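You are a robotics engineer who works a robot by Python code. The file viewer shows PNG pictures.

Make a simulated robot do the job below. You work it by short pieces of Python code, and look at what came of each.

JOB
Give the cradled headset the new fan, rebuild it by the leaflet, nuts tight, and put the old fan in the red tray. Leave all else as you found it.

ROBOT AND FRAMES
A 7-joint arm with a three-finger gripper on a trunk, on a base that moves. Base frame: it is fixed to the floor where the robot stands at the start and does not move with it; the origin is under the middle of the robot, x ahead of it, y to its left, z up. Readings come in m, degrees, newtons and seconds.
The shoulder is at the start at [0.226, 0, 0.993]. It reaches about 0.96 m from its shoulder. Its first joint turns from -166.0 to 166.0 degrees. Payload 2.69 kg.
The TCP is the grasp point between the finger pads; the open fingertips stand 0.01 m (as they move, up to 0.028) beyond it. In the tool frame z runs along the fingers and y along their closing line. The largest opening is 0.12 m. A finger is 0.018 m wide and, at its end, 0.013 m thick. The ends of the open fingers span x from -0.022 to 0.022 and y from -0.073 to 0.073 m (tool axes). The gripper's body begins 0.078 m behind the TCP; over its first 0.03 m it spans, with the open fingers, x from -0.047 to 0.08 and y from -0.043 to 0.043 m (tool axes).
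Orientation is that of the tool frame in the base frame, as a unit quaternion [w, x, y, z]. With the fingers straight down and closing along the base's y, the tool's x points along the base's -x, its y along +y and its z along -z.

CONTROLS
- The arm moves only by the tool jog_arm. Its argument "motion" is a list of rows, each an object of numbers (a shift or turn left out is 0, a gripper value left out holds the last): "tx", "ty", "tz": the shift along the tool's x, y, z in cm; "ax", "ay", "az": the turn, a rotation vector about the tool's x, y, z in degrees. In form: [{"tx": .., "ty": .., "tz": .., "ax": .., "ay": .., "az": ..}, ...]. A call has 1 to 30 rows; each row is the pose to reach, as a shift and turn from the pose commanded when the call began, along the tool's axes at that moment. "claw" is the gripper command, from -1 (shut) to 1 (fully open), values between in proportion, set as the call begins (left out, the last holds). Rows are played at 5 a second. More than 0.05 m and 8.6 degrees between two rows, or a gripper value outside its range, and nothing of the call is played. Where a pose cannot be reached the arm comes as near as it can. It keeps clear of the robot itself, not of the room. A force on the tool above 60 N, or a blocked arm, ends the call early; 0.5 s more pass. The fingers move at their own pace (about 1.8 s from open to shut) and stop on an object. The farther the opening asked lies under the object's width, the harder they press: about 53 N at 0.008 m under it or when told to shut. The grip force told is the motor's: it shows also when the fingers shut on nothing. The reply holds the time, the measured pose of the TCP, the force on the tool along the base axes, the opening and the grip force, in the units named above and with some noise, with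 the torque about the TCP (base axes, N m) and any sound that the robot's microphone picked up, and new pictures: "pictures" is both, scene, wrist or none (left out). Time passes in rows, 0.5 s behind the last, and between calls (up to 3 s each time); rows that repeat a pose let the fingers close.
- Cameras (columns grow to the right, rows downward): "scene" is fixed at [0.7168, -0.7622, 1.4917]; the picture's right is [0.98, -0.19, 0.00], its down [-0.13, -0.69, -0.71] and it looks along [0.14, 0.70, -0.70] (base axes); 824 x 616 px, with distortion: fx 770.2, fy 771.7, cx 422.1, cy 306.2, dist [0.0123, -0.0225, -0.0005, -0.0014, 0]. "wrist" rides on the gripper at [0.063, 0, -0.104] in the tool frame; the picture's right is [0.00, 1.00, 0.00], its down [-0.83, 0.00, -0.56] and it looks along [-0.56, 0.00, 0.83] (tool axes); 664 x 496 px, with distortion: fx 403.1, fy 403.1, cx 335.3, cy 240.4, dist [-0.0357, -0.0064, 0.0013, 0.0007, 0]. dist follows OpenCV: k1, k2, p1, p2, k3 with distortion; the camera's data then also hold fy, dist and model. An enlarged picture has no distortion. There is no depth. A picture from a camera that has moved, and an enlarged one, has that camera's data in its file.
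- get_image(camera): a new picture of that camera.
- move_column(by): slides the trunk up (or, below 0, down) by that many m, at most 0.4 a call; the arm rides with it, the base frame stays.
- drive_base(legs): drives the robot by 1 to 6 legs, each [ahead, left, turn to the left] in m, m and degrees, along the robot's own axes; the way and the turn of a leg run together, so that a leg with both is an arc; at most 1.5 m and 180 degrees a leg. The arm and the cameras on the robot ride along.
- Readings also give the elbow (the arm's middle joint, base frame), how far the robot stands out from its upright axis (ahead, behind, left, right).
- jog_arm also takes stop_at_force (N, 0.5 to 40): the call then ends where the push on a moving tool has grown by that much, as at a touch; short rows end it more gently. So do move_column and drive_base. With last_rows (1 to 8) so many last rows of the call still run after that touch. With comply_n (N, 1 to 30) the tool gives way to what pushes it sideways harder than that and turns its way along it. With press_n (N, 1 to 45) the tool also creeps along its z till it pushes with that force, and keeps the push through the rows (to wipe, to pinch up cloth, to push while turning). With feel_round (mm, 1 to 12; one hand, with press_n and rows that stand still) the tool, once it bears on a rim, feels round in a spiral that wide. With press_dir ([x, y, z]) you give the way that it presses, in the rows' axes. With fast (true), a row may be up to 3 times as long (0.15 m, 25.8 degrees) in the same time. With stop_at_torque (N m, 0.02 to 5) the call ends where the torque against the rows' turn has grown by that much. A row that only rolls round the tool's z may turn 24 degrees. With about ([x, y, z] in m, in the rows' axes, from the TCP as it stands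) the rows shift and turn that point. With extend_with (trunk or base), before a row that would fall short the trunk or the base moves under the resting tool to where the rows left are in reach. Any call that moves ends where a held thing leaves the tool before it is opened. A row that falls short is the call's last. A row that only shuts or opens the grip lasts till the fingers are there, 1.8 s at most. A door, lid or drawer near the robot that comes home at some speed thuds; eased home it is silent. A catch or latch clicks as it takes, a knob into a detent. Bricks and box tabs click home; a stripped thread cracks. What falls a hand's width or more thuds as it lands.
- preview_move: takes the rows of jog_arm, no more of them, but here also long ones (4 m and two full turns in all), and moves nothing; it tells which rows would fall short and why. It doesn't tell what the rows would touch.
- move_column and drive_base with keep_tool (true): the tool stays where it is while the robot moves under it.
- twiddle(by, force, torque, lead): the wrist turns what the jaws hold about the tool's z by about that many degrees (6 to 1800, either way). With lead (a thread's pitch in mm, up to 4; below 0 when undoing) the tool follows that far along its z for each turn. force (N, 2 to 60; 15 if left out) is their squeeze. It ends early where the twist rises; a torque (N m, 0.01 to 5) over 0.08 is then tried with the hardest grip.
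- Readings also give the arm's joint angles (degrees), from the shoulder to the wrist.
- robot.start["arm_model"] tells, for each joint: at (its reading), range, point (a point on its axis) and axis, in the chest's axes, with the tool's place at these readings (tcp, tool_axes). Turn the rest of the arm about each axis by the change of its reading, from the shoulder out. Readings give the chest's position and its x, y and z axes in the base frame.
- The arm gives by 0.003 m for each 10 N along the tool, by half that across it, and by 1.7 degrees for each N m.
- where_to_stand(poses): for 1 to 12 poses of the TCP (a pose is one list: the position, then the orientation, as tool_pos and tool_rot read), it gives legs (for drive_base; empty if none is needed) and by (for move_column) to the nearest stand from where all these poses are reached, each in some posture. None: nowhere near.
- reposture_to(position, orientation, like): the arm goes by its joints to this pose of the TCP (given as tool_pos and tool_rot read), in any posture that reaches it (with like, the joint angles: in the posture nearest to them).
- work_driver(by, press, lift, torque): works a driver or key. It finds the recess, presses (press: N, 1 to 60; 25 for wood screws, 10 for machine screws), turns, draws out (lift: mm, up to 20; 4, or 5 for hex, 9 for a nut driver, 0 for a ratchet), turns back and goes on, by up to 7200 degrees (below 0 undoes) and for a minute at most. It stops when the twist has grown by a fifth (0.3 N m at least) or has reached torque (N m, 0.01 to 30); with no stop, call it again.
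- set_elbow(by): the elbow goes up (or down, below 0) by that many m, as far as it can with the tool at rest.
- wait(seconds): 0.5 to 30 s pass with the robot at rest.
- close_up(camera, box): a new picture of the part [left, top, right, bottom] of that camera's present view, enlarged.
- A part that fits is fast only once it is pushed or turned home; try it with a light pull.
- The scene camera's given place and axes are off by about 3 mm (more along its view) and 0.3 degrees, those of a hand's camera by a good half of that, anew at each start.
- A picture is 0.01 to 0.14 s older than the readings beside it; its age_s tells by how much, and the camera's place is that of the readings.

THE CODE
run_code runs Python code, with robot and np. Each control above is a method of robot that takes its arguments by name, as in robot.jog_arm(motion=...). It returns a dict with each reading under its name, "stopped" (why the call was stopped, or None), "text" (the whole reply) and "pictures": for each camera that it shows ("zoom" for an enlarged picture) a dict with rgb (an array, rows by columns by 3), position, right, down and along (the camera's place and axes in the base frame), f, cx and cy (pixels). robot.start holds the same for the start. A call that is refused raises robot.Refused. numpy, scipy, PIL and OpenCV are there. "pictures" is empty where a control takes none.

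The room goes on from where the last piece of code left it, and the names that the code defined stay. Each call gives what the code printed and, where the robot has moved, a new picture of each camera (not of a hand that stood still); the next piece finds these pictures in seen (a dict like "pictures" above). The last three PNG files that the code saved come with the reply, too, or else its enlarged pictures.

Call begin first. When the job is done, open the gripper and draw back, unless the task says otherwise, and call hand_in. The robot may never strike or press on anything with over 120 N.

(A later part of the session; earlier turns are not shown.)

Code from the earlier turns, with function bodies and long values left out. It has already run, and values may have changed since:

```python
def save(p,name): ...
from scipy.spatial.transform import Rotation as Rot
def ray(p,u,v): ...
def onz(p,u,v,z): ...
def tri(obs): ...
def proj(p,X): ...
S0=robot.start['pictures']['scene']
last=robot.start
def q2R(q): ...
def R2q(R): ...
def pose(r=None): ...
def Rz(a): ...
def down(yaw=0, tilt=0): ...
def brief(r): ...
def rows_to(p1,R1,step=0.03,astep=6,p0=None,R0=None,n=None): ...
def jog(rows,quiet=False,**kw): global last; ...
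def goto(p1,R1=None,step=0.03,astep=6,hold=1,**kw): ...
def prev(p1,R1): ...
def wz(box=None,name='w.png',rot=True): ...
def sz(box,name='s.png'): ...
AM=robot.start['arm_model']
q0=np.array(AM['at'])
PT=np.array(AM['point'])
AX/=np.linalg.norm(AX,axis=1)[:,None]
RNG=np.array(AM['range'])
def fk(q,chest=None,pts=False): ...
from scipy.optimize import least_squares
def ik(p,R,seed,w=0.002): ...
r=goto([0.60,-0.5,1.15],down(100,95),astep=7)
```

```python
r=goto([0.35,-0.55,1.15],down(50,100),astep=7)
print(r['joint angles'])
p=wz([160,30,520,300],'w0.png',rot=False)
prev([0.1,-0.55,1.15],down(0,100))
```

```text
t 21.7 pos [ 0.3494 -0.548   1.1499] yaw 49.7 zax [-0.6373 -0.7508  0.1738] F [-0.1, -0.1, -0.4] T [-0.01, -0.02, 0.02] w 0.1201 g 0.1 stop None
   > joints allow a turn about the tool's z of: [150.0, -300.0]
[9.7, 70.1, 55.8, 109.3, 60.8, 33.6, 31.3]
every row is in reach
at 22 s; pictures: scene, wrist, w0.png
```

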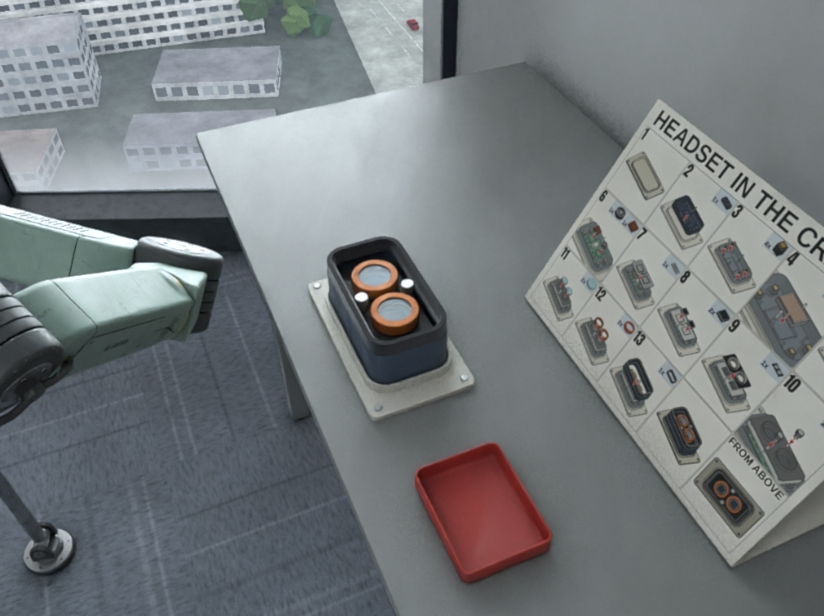

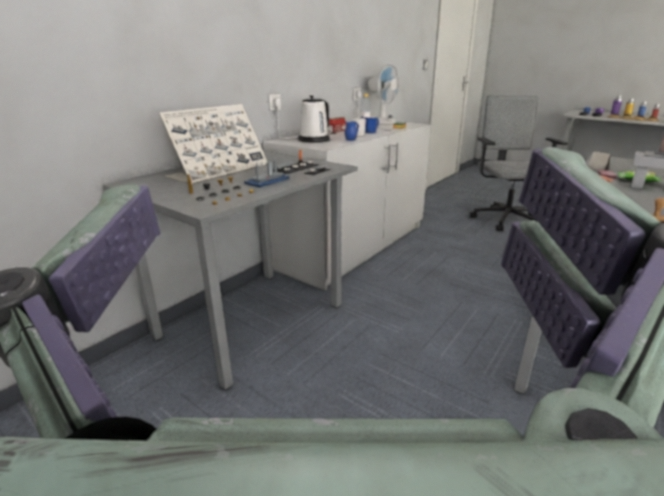

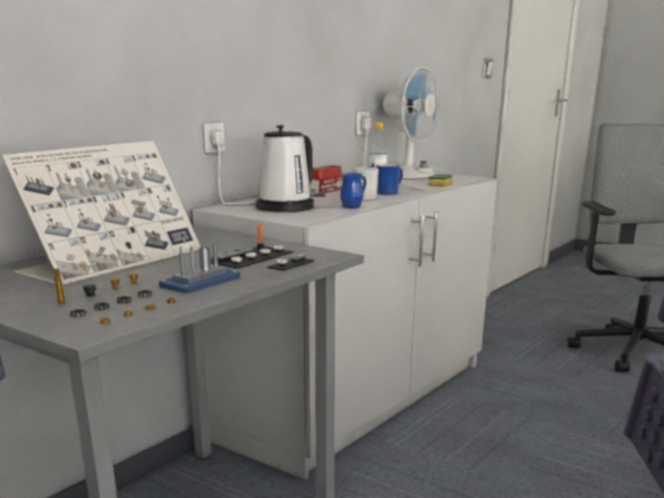

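```python
r=goto([0.1,-0.55,1.15],down(0,100),astep=7)
print(r['joint angles'])
p=wz([160,30,520,300],'w0.png',rot=False)
prev([-0.05,-0.5,1.2],down(-40,100))
```

```text
t 24.2 pos [ 0.1015 -0.5522  1.1506] yaw 0.0 zax [-0.9849 -0.      0.1733] F [0.7, 0.0, -0.4] T [0.0, 0.02, -0.02] w 0.1201 g 0.0 stop None
   > joints allow a turn about the tool's z of: [130.0, -280.0]
[47.7, 71.1, 48.1, 86.3, 36.3, 62.4, 52.7]
every row is in reach
at 24 s; pictures: scene, wrist, w0.png
```

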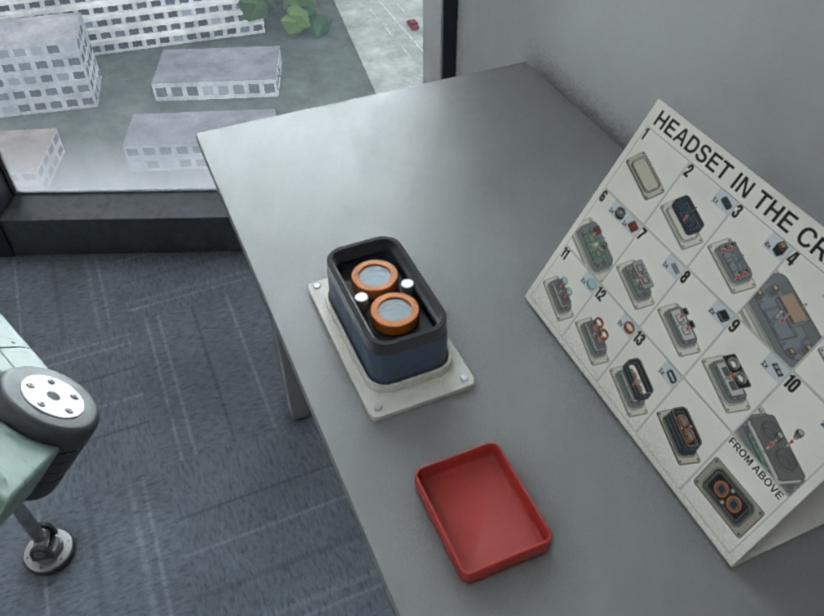

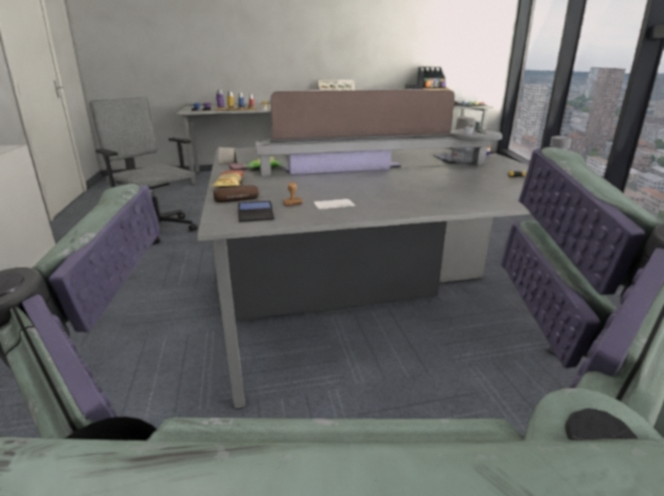

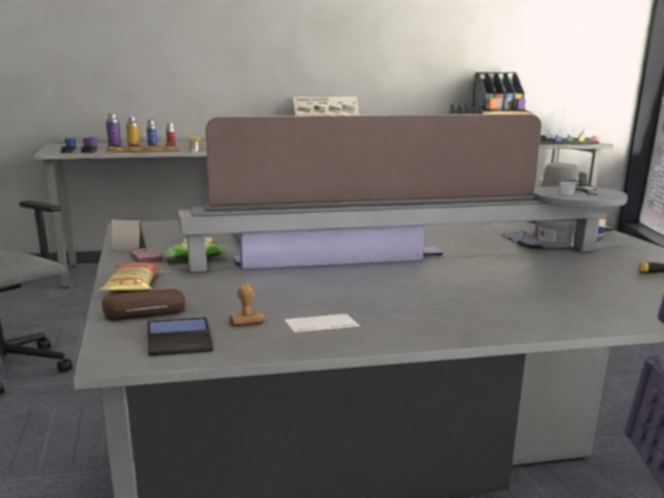

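```python
p=wz([195,130,375,240],'w0.png',rot=False)
r=goto([0.0,-0.5,1.25],down(-30,100),astep=7)
print(r['joint angles'])
p=wz([160,60,520,330],'w1.png',rot=False)
```

```text
t 26.0 pos [-0.     -0.5001  1.2514] yaw -30.0 zax [-0.8525  0.4913  0.1785] F [-0.3, 0.4, 0.1] T [0.03, 0.02, 0.02] w 0.1201 g 0.0 stop None
   > joints allow a turn about the tool's z of: [130.0, -260.0]
[70.3, 86.4, 43.1, 62.6, 22.2, 83.0, 52.2]
at 26 s; pictures: scene, wrist, w0.png, w1.png
```

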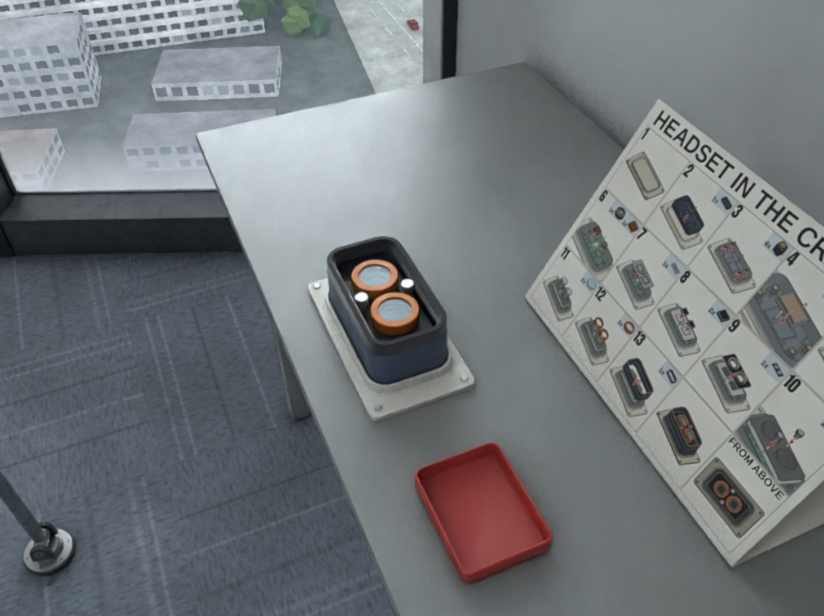

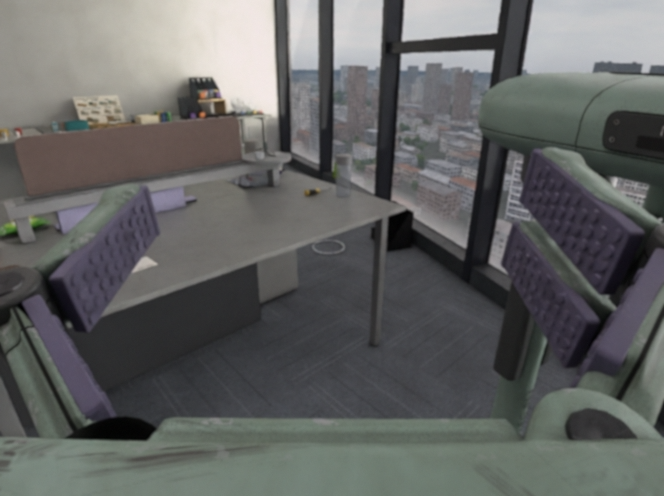

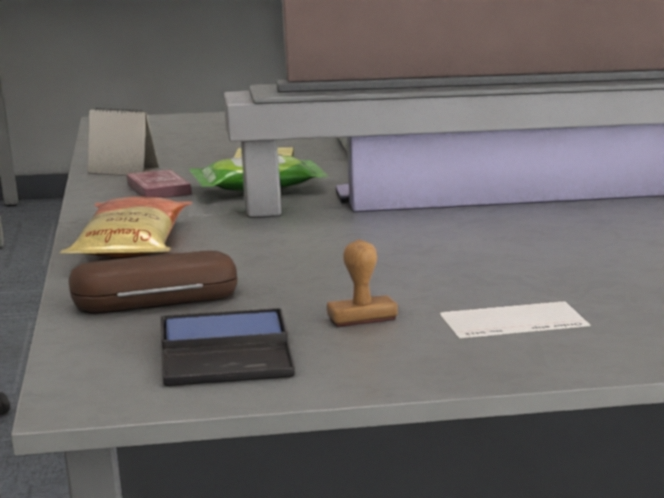

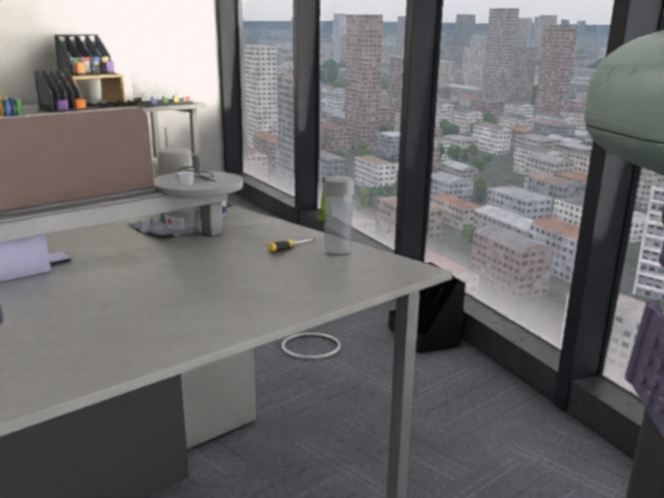

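```python
r=goto([0.1,-0.55,1.15],down(0,100),astep=7)
r=goto([0.35,-0.55,1.15],down(50,100),astep=7)
r=goto([0.60,-0.45,1.12],down(90,60),astep=7)
r=goto([0.72,-0.2,1.05],down(102,10),astep=7)
print(r['joint angles'])
r=goto([0.88,-0.12,1.03],down(102,10),astep=7)
print(r['joint angles'])
```

```text
t 27.6 pos [ 0.1    -0.5489  1.1496] yaw 0.2 zax [-0.9853 -0.0043  0.1705] F [1.1, -0.2, 0.2] T [-0.02, 0.01, -0.01] w 0.1201 g 0.0 stop None
   > joints allow a turn about the tool's z of: [130.0, -280.0]
t 30.0 pos [ 0.3506 -0.5529  1.1502] yaw 49.9 zax [-0.6338 -0.7527  0.1778] F [0.3, -0.1, -0.4] T [-0.02, -0.01, 0.01] w 0.1201 g 0.0 stop None
   > joints allow a turn about the tool's z of: [150.0, -300.0]
t 32.5 pos [ 0.5982 -0.4501  1.1192] yaw 89.9 zax [-0.0014 -0.8668 -0.4986] F [-0.3, -0.4, 0.1] T [0.03, 0.01, -0.03] w 0.1201 g 0.1 stop None
   > joints allow a turn about the tool's z of: [170.0, -190.0]
t 35.1 pos [ 0.7227 -0.1974  1.0505] yaw 102.0 zax [ 0.0348 -0.1692 -0.985 ] F [-0.2, 0.2, 1.2] T [0.01, 0.04, -0.01] w 0.1201 g 0.1 stop None
   > joints allow a turn about the tool's z of: [160.0, -190.0]
[-28.2, 113.4, 72.0, 82.8, 64.9, 99.8, 15.1]
t 36.9 pos [ 0.8789 -0.1168  1.0309] yaw 101.8 zax [ 0.0333 -0.1708 -0.9847] F [-0.1, -0.4, 1.5] T [0.03, 0.01, -0.02] w 0.1201 g 0.1 stop None
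   > joints allow a turn about the tool's z of: [120.0, -220.0]
[-14.0, 110.6, 81.5, 39.1, 74.9, 104.7, 47.7]
at 37 s; pictures: scene, wrist
```

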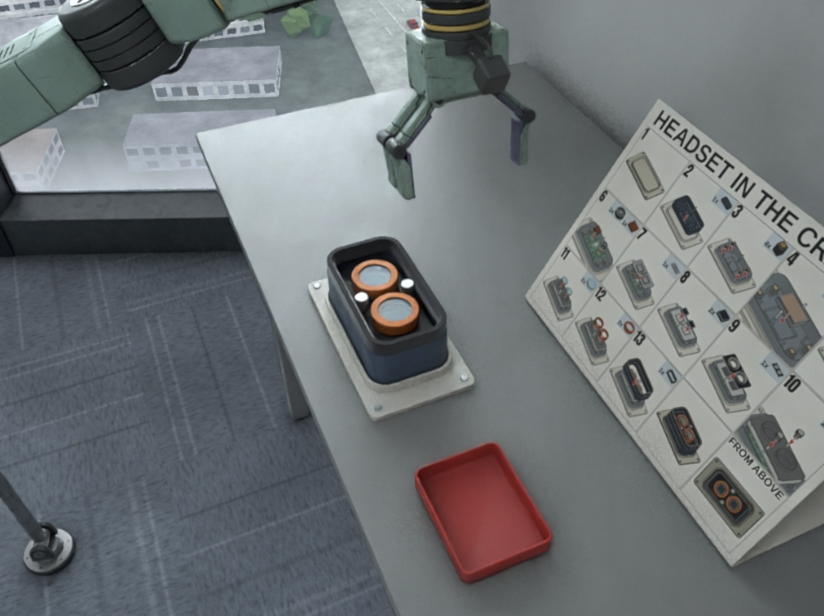

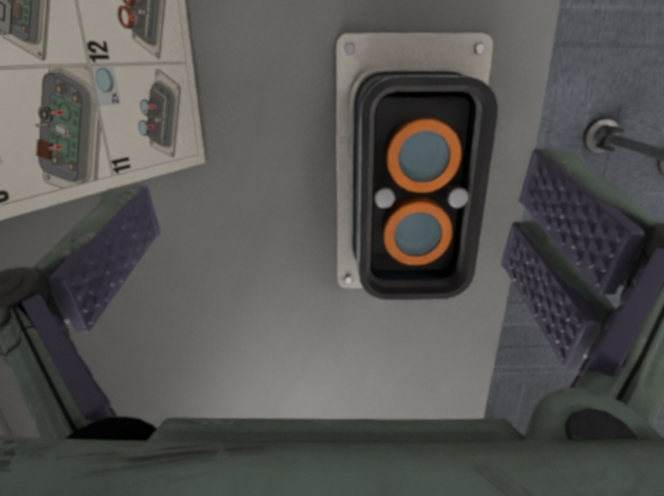

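```python
Wa=seen['wrist']
print(tri([(S0,659,100),(Wa,0,0)]))
p=sz([640,470,824,616],'s0.png')
for P,R in [([0.95,0.12,1.05],down(-40,-20)),([0.95,0.2,1.0],down(130,70)),([0.95,-0.55,1.05],down(70,-25)),([0.9,0.15,1.0],down(-30,-35))]:
    print(P);prev(P,R)
```

```text
(array([ 1.0087, -0.1653,  1.0873]), [61.97, 61.97])
[0.95, 0.12, 1.05]
would fall short: row 8, 9, 10 (row 8: joint 7 at its end (1 is at the shoulder); short by 0.012 m and 6.0 degrees; no clear posture reaches the last pose from here; it does with the base 0.1 m ahead and 0.0 to the left; it does with the tool turned by [1.0, -15.0, 4.0] degrees about the base axes; with extend_with the robot looks for a place from which the rows are in reach)
[0.95, 0.2, 1.0]
every row is in reach
[0.95, -0.55, 1.05]
would fall short: row 2, 3, 4, 5, 6, 7, 8, 9, 10 (row 2: the arm is stretched; short by 0.031 m and 3.0 degrees; no clear posture reaches the last pose from here; it does with the base 0.318 m ahead and -0.318 to the left; with extend_with the robot looks for a place from which the rows are in reach)
[0.9, 0.15, 1.0]
would fall short: row 10 (row 10: joint 7 at its end (1 is at the shoulder); short by 0.028 m and 14.0 degrees; another posture of the arm reaches the last pose; with extend_with the robot looks for a place from which the rows are in reach)
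at 37 s; pictures: scene, wrist, s0.png
```

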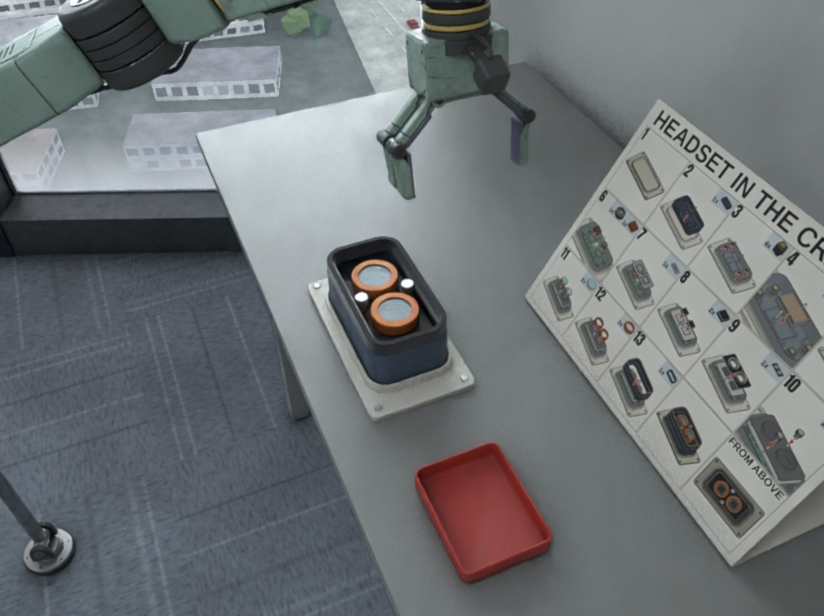

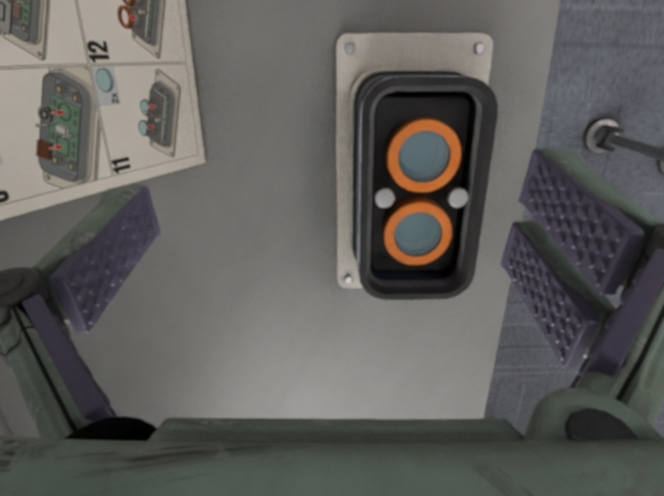

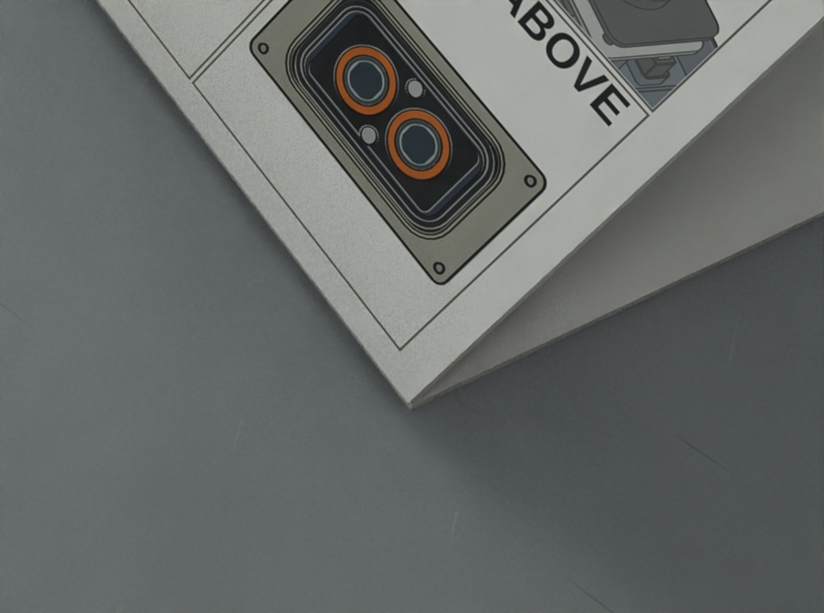

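```python
r=goto([0.88,0.1,1.05],down(120,30),astep=7)
r=goto([1.0,0.2,1.0],down(125,85),astep=7)
print(r['joint angles'],r['elbow'])
```

```text
t 39.1 pos [0.8791 0.0964 1.0514] yaw 120.2 zax [ 0.2517 -0.4304 -0.8668] F [0.8, 0.0, 0.3] T [0.0, -0.02, 0.02] w 0.1201 g 0.1 stop None
   > joints allow a turn about the tool's z of: [130.0, -220.0]
t 40.9 pos [0.9734 0.1792 1.0084] yaw 124.3 zax [ 0.544  -0.7933 -0.2733] F [0.1, 0.4, -1.1] T [0.01, -0.01, -0.02] w 0.1201 g 0.2 stop None
   > out of reach, approached as far as the arm can: row 7 (row 7: the arm is stretched; short by 0.014 m and 4.0 degrees)
   > joints allow a turn about the tool's z of: [90.0, -250.0]
[-35.1, 92.3, 52.1, 11.5, 54.0, 84.5, 79.4] [0.5327, 0.186, 1.037]
at 41 s; pictures: scene, wrist
```

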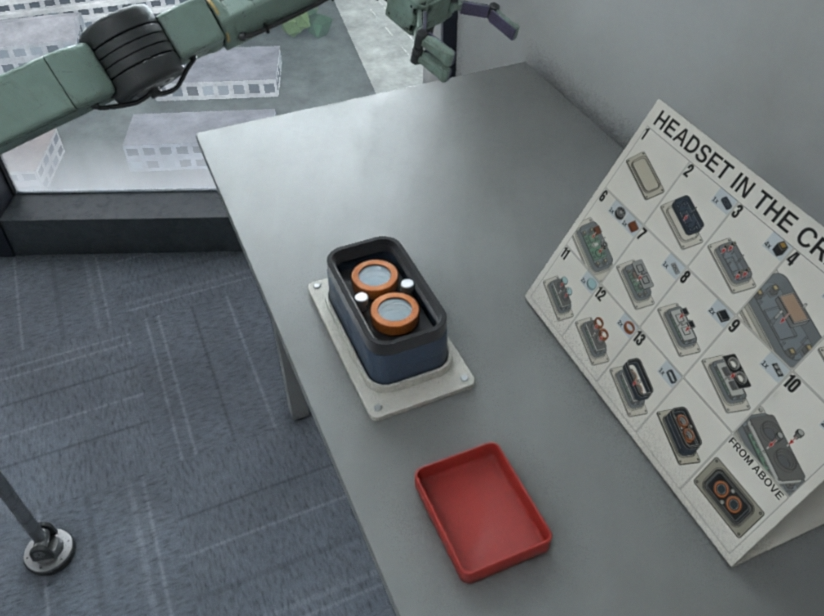

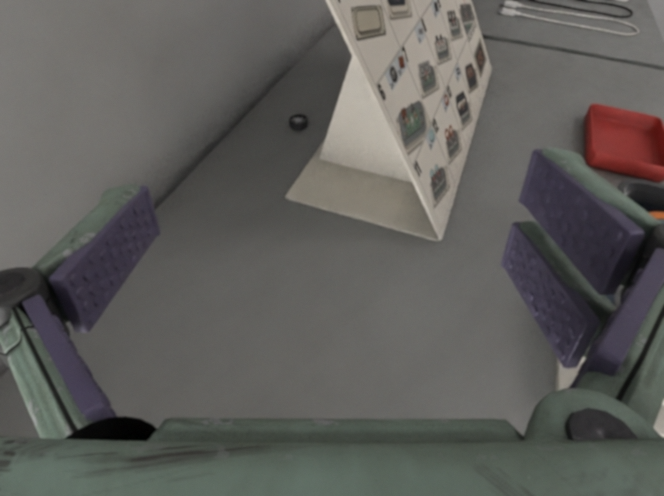

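```python
Wb=seen['wrist']
pb=wz([245,80,355,163],'w0.png',rot=False)
zt=0.762
print('fan',onz(Wb,298,124,zt+0.006))
for n,uv in dict(l_front=(441,240),l_back=(287,197),l_right=(491,68),strut_back=(321,158),strut_front=(410,182),wall1=(158,205),wall2=(332,28)).items(): print(n,onz(Wb,*uv,zt))
print(tri([(S0,527,298),(Wb,441,240)]))
```

```text
fan [ 1.2528 -0.1323  0.768 ]
l_front [ 0.9925 -0.0507  0.762 ]
l_back [ 1.1752 -0.0098  0.762 ]
l_right [ 1.0853 -0.4634  0.762 ]
strut_back [ 1.1847 -0.0935  0.762 ]
strut_front [ 1.0647 -0.1166  0.762 ]
wall1 [1.2958 0.0869 0.762 ]
wall2 [ 1.4116 -0.4479  0.762 ]
(array([ 0.9968, -0.0498,  0.7648]), [4.8, 4.8])
at 41 s; pictures: w0.png
```

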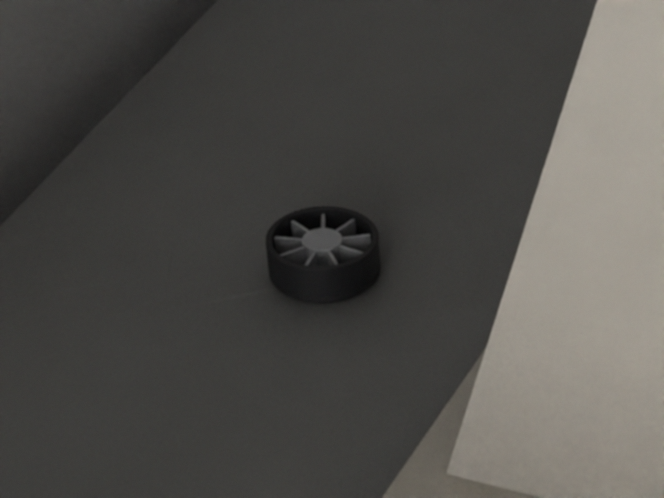

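```python
TY=12.4
U=np.array([np.cos(np.radians(TY)),np.sin(np.radians(TY)),0]);V=np.array([-U[1],U[0],0]);Z=np.array([0,0,1.])
def T(u,v,z): return u*U+v*V+z*Z
def uvz(p): p=np.asarray(p);return np.array([p@U,p@V,p[2]])
def onplane(p,u,v,n,d):
    o,r=ray(p,u,v);return o+r*(d-o@n)/(r@n)
print('front',uvz(onz(S0,527,298,zt)),uvz(onz(S0,730,566,zt)),uvz(onz(Wb,441,240,zt)))
v0=uvz(onz(S0,527,298,zt))[1]
print('top',uvz(onplane(S0,659,100,V,v0)))
v1=uvz(onz(Wb,441,240,zt))[1]
print('edge pt',uvz(onplane(Wb,326,0,V,v1)))
print('fan',uvz(onz(Wb,298,124,zt+0.006)))
v2=uvz(onz(Wb,321,158,zt+.003));print('strut',v2,uvz(onplane(Wb,352,55,V,v2[1])))
print('wall',uvz(onz(Wb,158,205,zt)),uvz(onz(Wb,332,28,zt)),uvz(onz(S0,527,63,zt)))
print('table front',uvz(onz(S0,197,133,zt)),uvz(onz(S0,398,615,zt)))
a=onz(pb,266,237,zt+.011);b=onz(pb,380,237,zt+.011);print(np.linalg.norm(a-b),uvz((a+b)/2))
print(np.linalg.norm(PT[3]-PT[1]),np.linalg.norm(PT[5]-PT[3]),np.linalg.norm(PT[5]-AM['tcp']))
p=wz([150,0,480,250],'w0.png',rot=False)
```

```text
front [ 0.9697 -0.2605  0.762 ] [ 0.9681 -0.6829  0.762 ] [ 0.9585 -0.2626  0.762 ]
top [ 1.1178 -0.2605  1.028 ]
edge pt [ 1.0891 -0.2626  0.9867]
fan [ 1.1952 -0.3982  0.768 ]
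strut [ 1.1354 -0.3422  0.765 ] [ 1.0956 -0.3422  0.9087]
wall [ 1.2843 -0.1933  0.762 ] [ 1.2825 -0.7405  0.762 ] [1.2967 0.3288 0.762 ]
table front [0.6432 0.3328 0.762 ] [ 0.6428 -0.5957  0.762 ]
0.027573272022531268 [ 1.1964 -0.4026  0.773 ]
0.3617129524913367 0.3617210112780291 0.2354
at 41 s; pictures: w0.png
```

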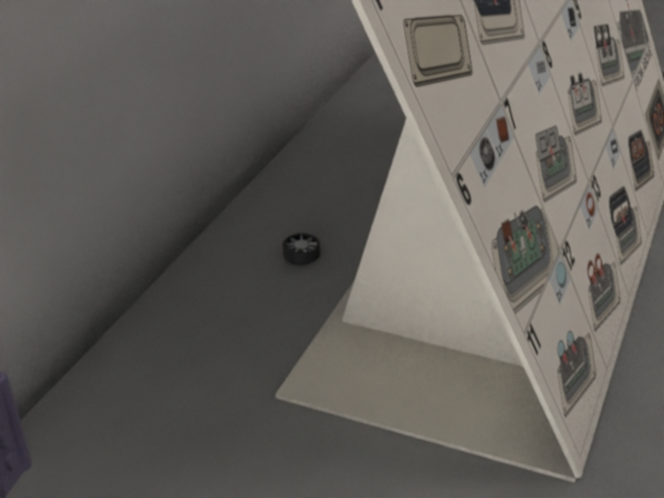

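```python
r=goto(T(0.98,-0.02,1.0),down(112,55))
def show(r):
    global last
    last=r; brief(r); print(r['joint angles'],'elbow',uvz(r['elbow']),'base',r['robot x, y, heading'],r['stands out'],r['trunk travel left (down, up)'])
    for line in r['text'].split('\n'):
        if not any(line.startswith(k) for k in ['time','tool_pos','tool_rot','contact_force','wrist_torque','width','grip_force','joint angles','elbow','trunk travel','robot x','stands out','chest']): 
            if line.strip(): print('   >',line)
tgt=T(0.2,0.0,0)
r=robot.drive_base(legs=[[0.0,0.0,12.4],[0.2,0.0,0]],keep_tool=True);show(r)
```

```text
t 41.4 pos [0.9722 0.1805 1.0102] yaw 124.1 zax [ 0.5422 -0.7939 -0.2753] F [-0.3, -0.6, 0.7] T [0.02, 0.0, -0.04] w 0.1201 g 0.0 stop None
   > out of reach, approached as far as the arm can: row 1 (row 1: the arm is stretched; short by 0.005 m and 5.0 degrees)
   > joints allow a turn about the tool's z of: [90.0, -250.0]
t 42.4 pos [0.9735 0.1788 1.0101] yaw 123.8 zax [ 0.5361 -0.7956 -0.2821] F [-0.1, -0.2, -0.7] T [0.0, -0.02, 0.01] w 0.1201 g 0.2 stop None
[-29.8, 94.9, 52.6, 4.0, 54.1, 86.8, 81.8] elbow [0.5696 0.0486 1.0508] base [-0.0004, -0.0004, 1.9] [1.047, 0.306, 0.398, 0.306] [-0.576, 0.037]
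   > cut short: leg 1
at 42 s; pictures: scene, wrist
```

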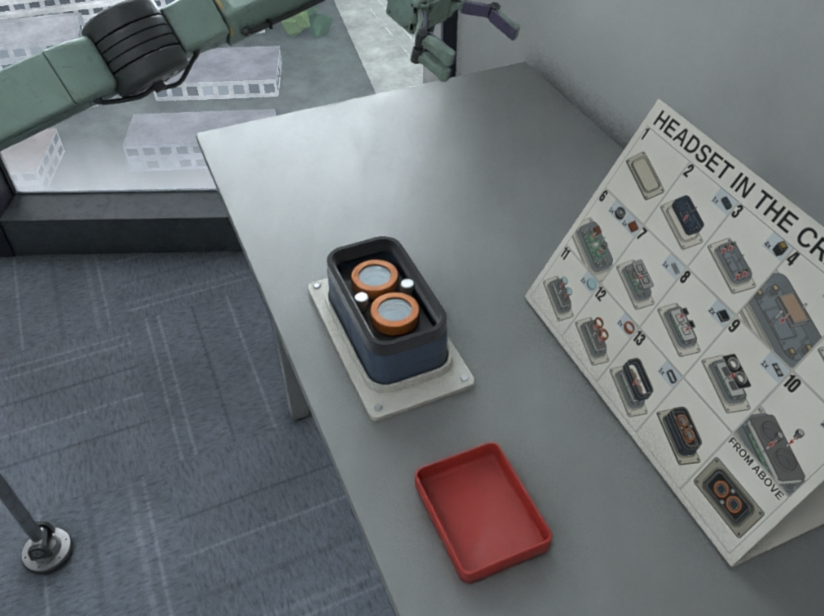

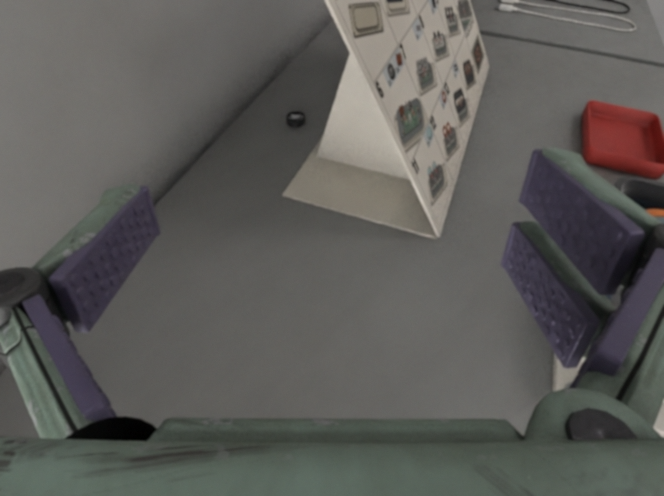

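```python
r=robot.drive_base(legs=[[0.12,0.02,0]],keep_tool=True);show(r)
h=last['robot x, y, heading'][2]
r=robot.drive_base(legs=[[0.0,0.0,TY-h]],keep_tool=True);show(r)
```

```text
t 43.4 pos [0.9739 0.1778 1.0094] yaw 123.7 zax [ 0.5341 -0.797  -0.2819] F [0.6, -0.4, 0.2] T [-0.02, -0.03, 0.02] w 0.1201 g 0.1 stop None
[-28.7, 95.8, 52.6, 1.1, 54.1, 87.7, 83.1] elbow [0.5727 0.0421 1.0564] base [-0.0001, 0.0022, 1.6] [1.045, 0.306, 0.398, 0.306] [-0.576, 0.037]
   > cut short: leg 1
t 44.7 pos [0.9753 0.1777 1.01  ] yaw 123.7 zax [ 0.5336 -0.7965 -0.2843] F [-0.1, -0.1, -0.7] T [-0.02, -0.01, -0.01] w 0.1201 g 0.0 stop None
[-27.9, 95.8, 52.6, 1.1, 54.1, 87.6, 82.9] elbow [0.5714 0.0409 1.0583] base [0.0002, -0.0005, 2.4] [1.048, 0.306, 0.388, 0.306] [-0.576, 0.037]
   > cut short: leg 1
at 45 s; pictures: scene, wrist
```

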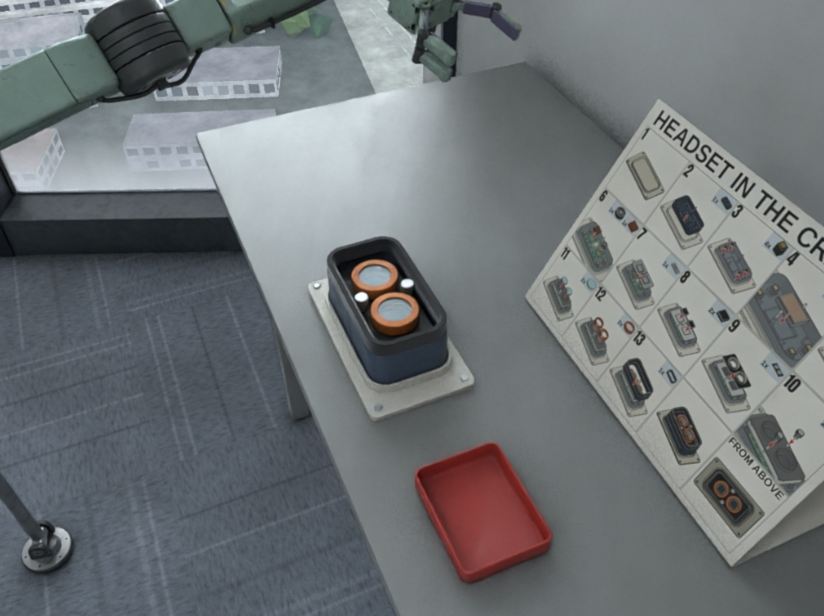

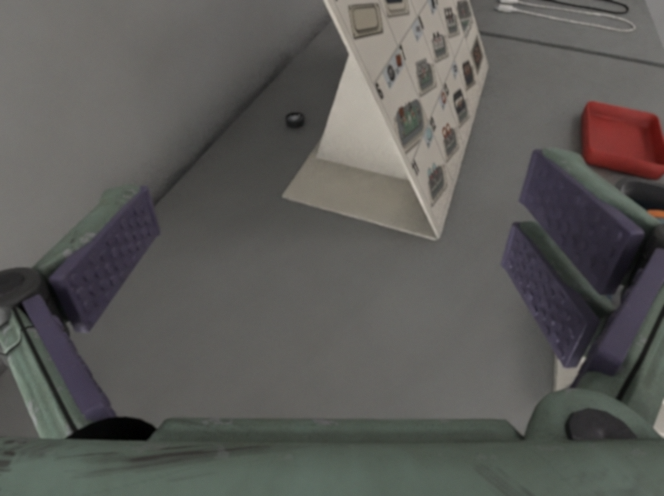

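```python
p,R=pose()
tp=p+np.array([-0.12,-0.06,0.0])
prev(tp,R)
r=goto(tp,R,step=0.02);show(r)
```

```text
would fall short: row 1, 2, 3, 4, 5, 6, 7, 8, 9, 10 (row 1: joint 4 at its end (1 is at the shoulder); short by 0.013 m and 0.0 degrees; another posture of the arm reaches the last pose; with extend_with the robot looks for a place from which the rows are in reach)
t 44.9 pos [0.9753 0.1778 1.0099] yaw 123.7 zax [ 0.5333 -0.7971 -0.2833] F [0.2, -0.2, -0.2] T [0.03, 0.03, -0.01] w 0.1201 g 0.1 stop None
   > out of reach, approached as far as the arm can: row 1 (row 1: joint 4 at its end (1 is at the shoulder); short by 0.019 m and 0.0 degrees)
   > joints allow a turn about the tool's z of: [90.0, -250.0]
t 44.9 pos [0.9753 0.1778 1.0099] yaw 123.7 zax [ 0.5333 -0.7971 -0.2833] F [0.2, -0.2, -0.2] T [0.03, 0.03, -0.01] w 0.1201 g 0.1 stop None
[-27.9, 95.8, 52.6, 1.1, 54.1, 87.6, 82.9] elbow [0.5708 0.0427 1.0568] base [0.0002, -0.0005, 2.4] [1.048, 0.306, 0.388, 0.306] [-0.576, 0.037]
   > out of reach, approached as far as the arm can: row 1 (row 1: joint 4 at its end (1 is at the shoulder); short by 0.019 m and 0.0 degrees)
   > joints allow a turn about the tool's z of: [90.0, -250.0]
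at 45 s; pictures: scene, wrist
```

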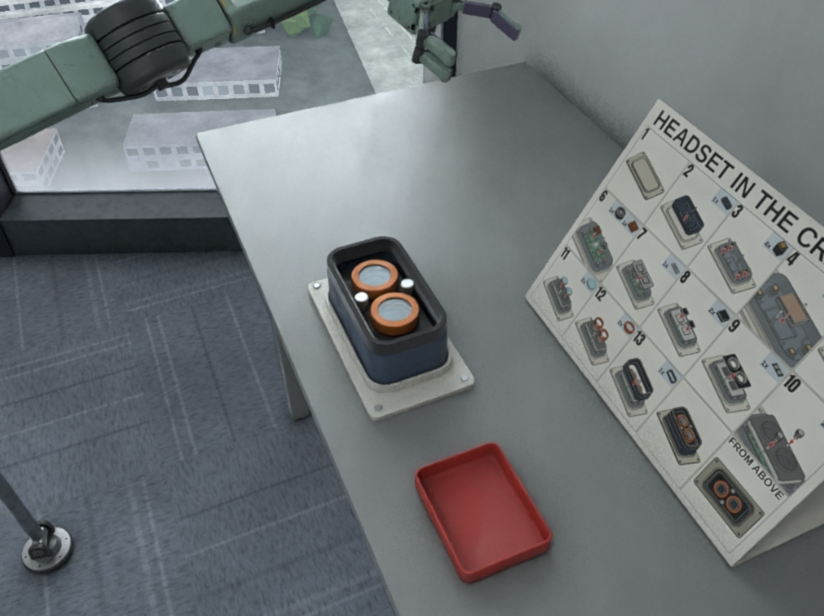

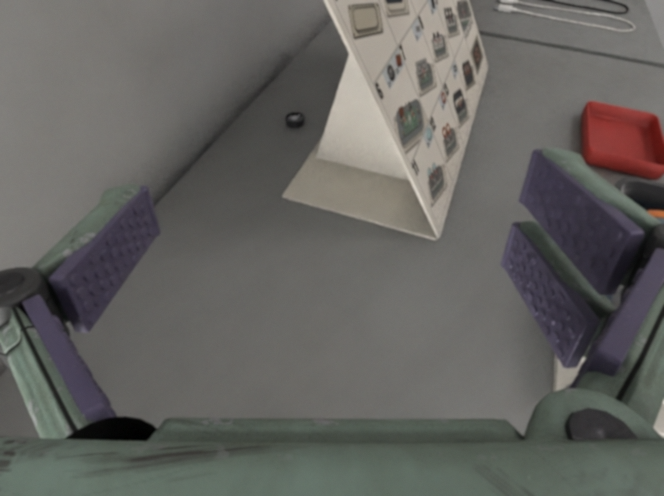

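```python
def ik_near(p,R,seed,w=0.003):
    seed=np.array(seed,float)
    def f(q):
        a,B=fk(q)
        return np.r_[(a-p)*10,Rot.from_matrix(B@R.T).as_rotvec()*2,w*(q-seed)/57.3]
    s=least_squares(f,np.clip(seed,RNG[:,0]+1,RNG[:,1]-1),bounds=(RNG[:,0],RNG[:,1]))
    return s.x,np.linalg.norm(s.fun[:6])
tp=np.array([0.85,0.12,1.03]);tR=down(115,50)
q,e=ik_near(tp,tR,[-50,105,55,60,54,85,70]);print(q,e)
qa=np.array(last['joint angles'])
for s in np.linspace(0,1,6):
    a,B,P=fk(qa+(q-qa)*s,pts=True);print(uvz(a),uvz(P[3]),uvz(P[5]))
r=robot.reposture_to(position=tp.tolist(),orientation=R2q(tR),like=q.tolist());show(r)
```

```text
[-56.3773  94.673   66.6785  67.3566  54.6972  82.2343  50.5516] 3.49198079390257e-06
[ 0.9899 -0.0354  1.009 ] [0.5713 0.0429 1.0561] [0.9075 0.1749 1.0754]
[ 0.9804 -0.0317  1.0382] [0.5622 0.0762 1.0533] [0.9037 0.1756 1.1191]
[ 0.9615 -0.0346  1.0551] [0.5498 0.1085 1.0505] [0.8916 0.1679 1.1527]
[ 0.9342 -0.0425  1.059 ] [0.5343 0.1396 1.0476] [0.8726 0.1532 1.1746]
[ 0.899  -0.0533  1.0502] [0.5157 0.1691 1.0446] [0.8476 0.1334 1.184 ]
[ 0.8559 -0.0653  1.03  ] [0.4943 0.1968 1.0416] [0.8167 0.1107 1.1813]
t 47.4 pos [0.8494 0.1199 1.0312] yaw 114.9 zax [ 0.3231 -0.6965 -0.6407] F [-0.3, 0.3, 0.0] T [-0.01, 0.01, 0.01] w 0.1201 g 0.1 stop None
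[-57.8, 98.7, 72.8, 67.1, 47.7, 79.1, 53.4] elbow [0.4906 0.1985 1.0617] base [0.0002, -0.0005, 2.4] [0.925, 0.306, 0.351, 0.306] [-0.576, 0.037]
at 47 s; pictures: scene, wrist
```

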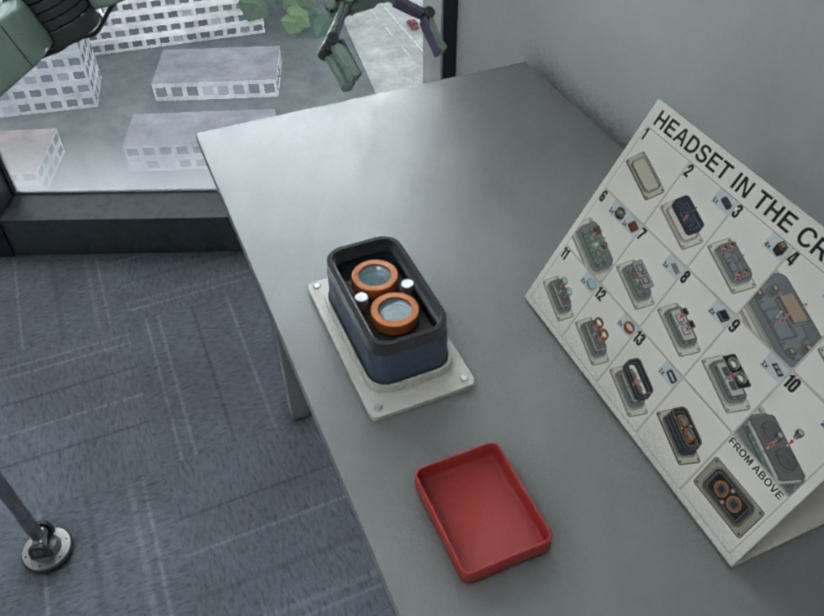

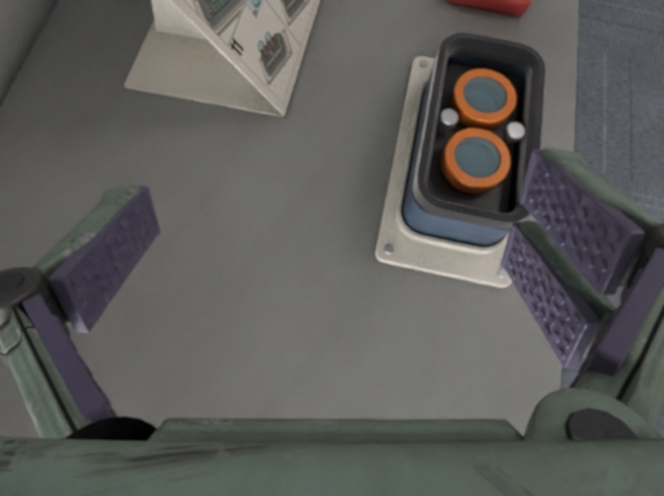

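```python
h=last['robot x, y, heading'][2]
r=robot.drive_base(legs=[[0.0,0.0,TY-h]]);show(r)
r=robot.drive_base(legs=[[0.16,-0.05,0]],keep_tool=True);show(r)
print(uvz(list(last['robot x, y, heading'][:2])+[0]))
```

```text
t 48.6 pos [0.8174 0.2642 1.0298] yaw 124.7 zax [ 0.4377 -0.632  -0.6396] F [0.7, -0.7, -0.1] T [-0.01, -0.03, 0.0] w 0.1201 g 0.1 stop None
[-57.8, 98.7, 72.7, 67.2, 47.7, 79.1, 53.4] elbow [0.445  0.2818 1.062 ] base [-0.0014, -0.0019, 12.7] [0.925, 0.306, 0.351, 0.306] [-0.574, 0.039]
t 52.6 pos [0.8154 0.2651 1.0298] yaw 124.7 zax [ 0.4377 -0.632  -0.6396] F [-0.3, 0.2, 0.6] T [0.03, -0.03, 0.03] w 0.1201 g 0.0 stop None
[-84.1, 94.4, 66.6, 96.6, 44.0, 79.4, 48.3] elbow [0.4557 0.3046 1.0393] base [0.167, -0.013, 12.6] [0.764, 0.306, 0.416, 0.306] [-0.574, 0.04]
[ 0.1603 -0.0486  0.    ]
at 53 s; pictures: scene, wrist
```

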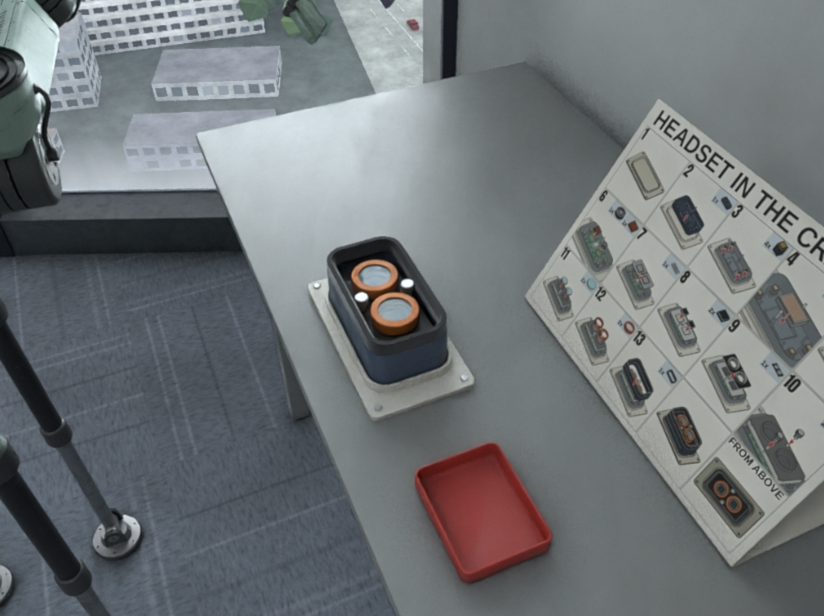

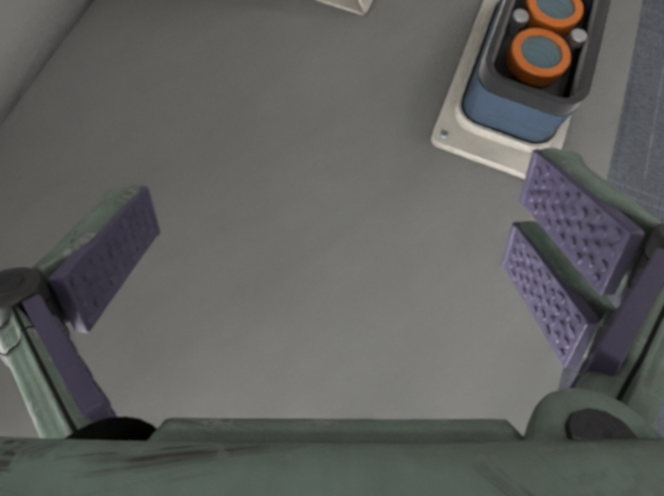

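```python
r=robot.drive_base(legs=[[0.145,0.0,0]],stop_at_force=10);show(r)
print(uvz(list(last['robot x, y, heading'][:2])+[0]))
tp=T(1.05,-0.05,0.90);tR=down(TY+90,0)
prev(tp,tR)
```

```text
t 55.9 pos [0.9571 0.2967 1.0299] yaw 124.8 zax [ 0.4375 -0.6325 -0.6392] F [-0.9, -0.8, 0.7] T [-0.01, -0.01, -0.02] w 0.1201 g 0.0 stop None
[-84.1, 94.4, 66.6, 96.6, 44.0, 79.4, 48.3] elbow [0.6023 0.3039 1.0399] base [0.3075, 0.0167, 12.7] [0.765, 0.306, 0.416, 0.306] [-0.574, 0.04]
[ 0.3039 -0.0497  0.    ]
every row is in reach
at 56 s; pictures: scene, wrist
```

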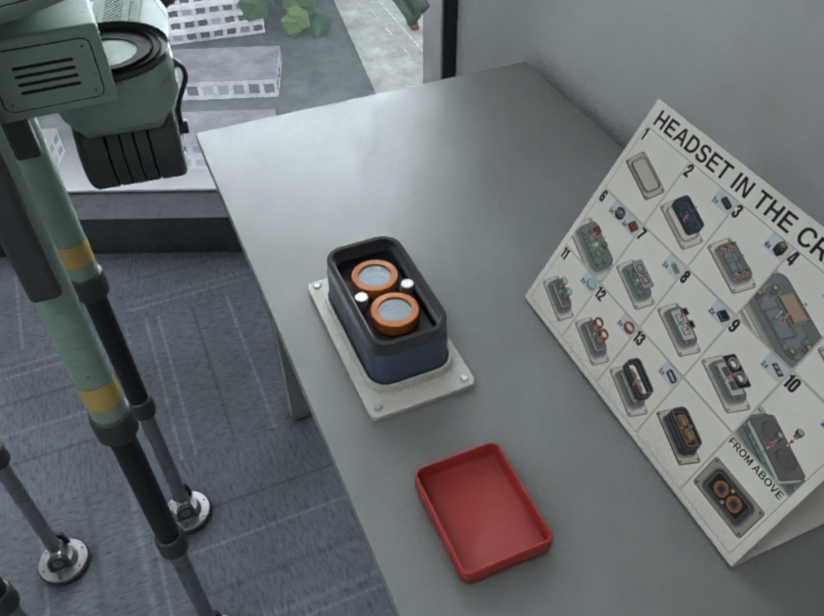

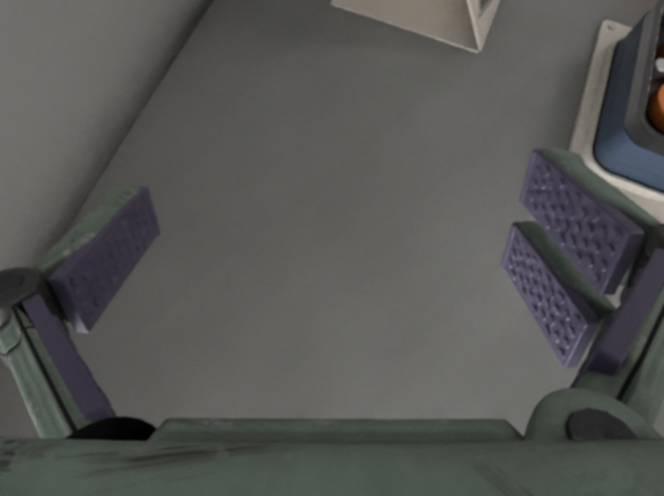

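```python
def cl(w): return float(np.clip(w/0.06-1,-1,1))
r=goto(T(1.0,-0.05,0.83),down(TY+90,0),claw=cl(0.028));show(r)
p,R=pose()
c=proj(S0,p)[0];print(c)
s=sz([c[0]-70,c[1]-70,c[0]+70,c[1]+35],'s0.png')
```

```text
t 58.5 pos [0.987  0.1677 0.8303] yaw 102.3 zax [ 0.0041  0.0019 -1.    ] F [-0.2, 0.3, 0.6] T [0.0, -0.03, -0.04] w 0.028 g 0.1 stop None
   > joints allow a turn about the tool's z of: [130.0, -210.0]
t 58.5 pos [0.987  0.1677 0.8303] yaw 102.3 zax [ 0.0041  0.0019 -1.    ] F [-0.2, 0.3, 0.6] T [0.0, -0.03, -0.04] w 0.028 g 0.1 stop None
[-55.7, 109.9, 93.6, 109.6, 72.5, 80.2, 38.3] elbow [0.7537 0.212  1.1173] base [0.3073, 0.0167, 12.7] [0.745, 0.306, 0.337, 0.306] [-0.574, 0.04]
   > joints allow a turn about the tool's z of: [130.0, -210.0]
[479.9087 168.8249]
at 58 s; pictures: scene, wrist, s0.png
```

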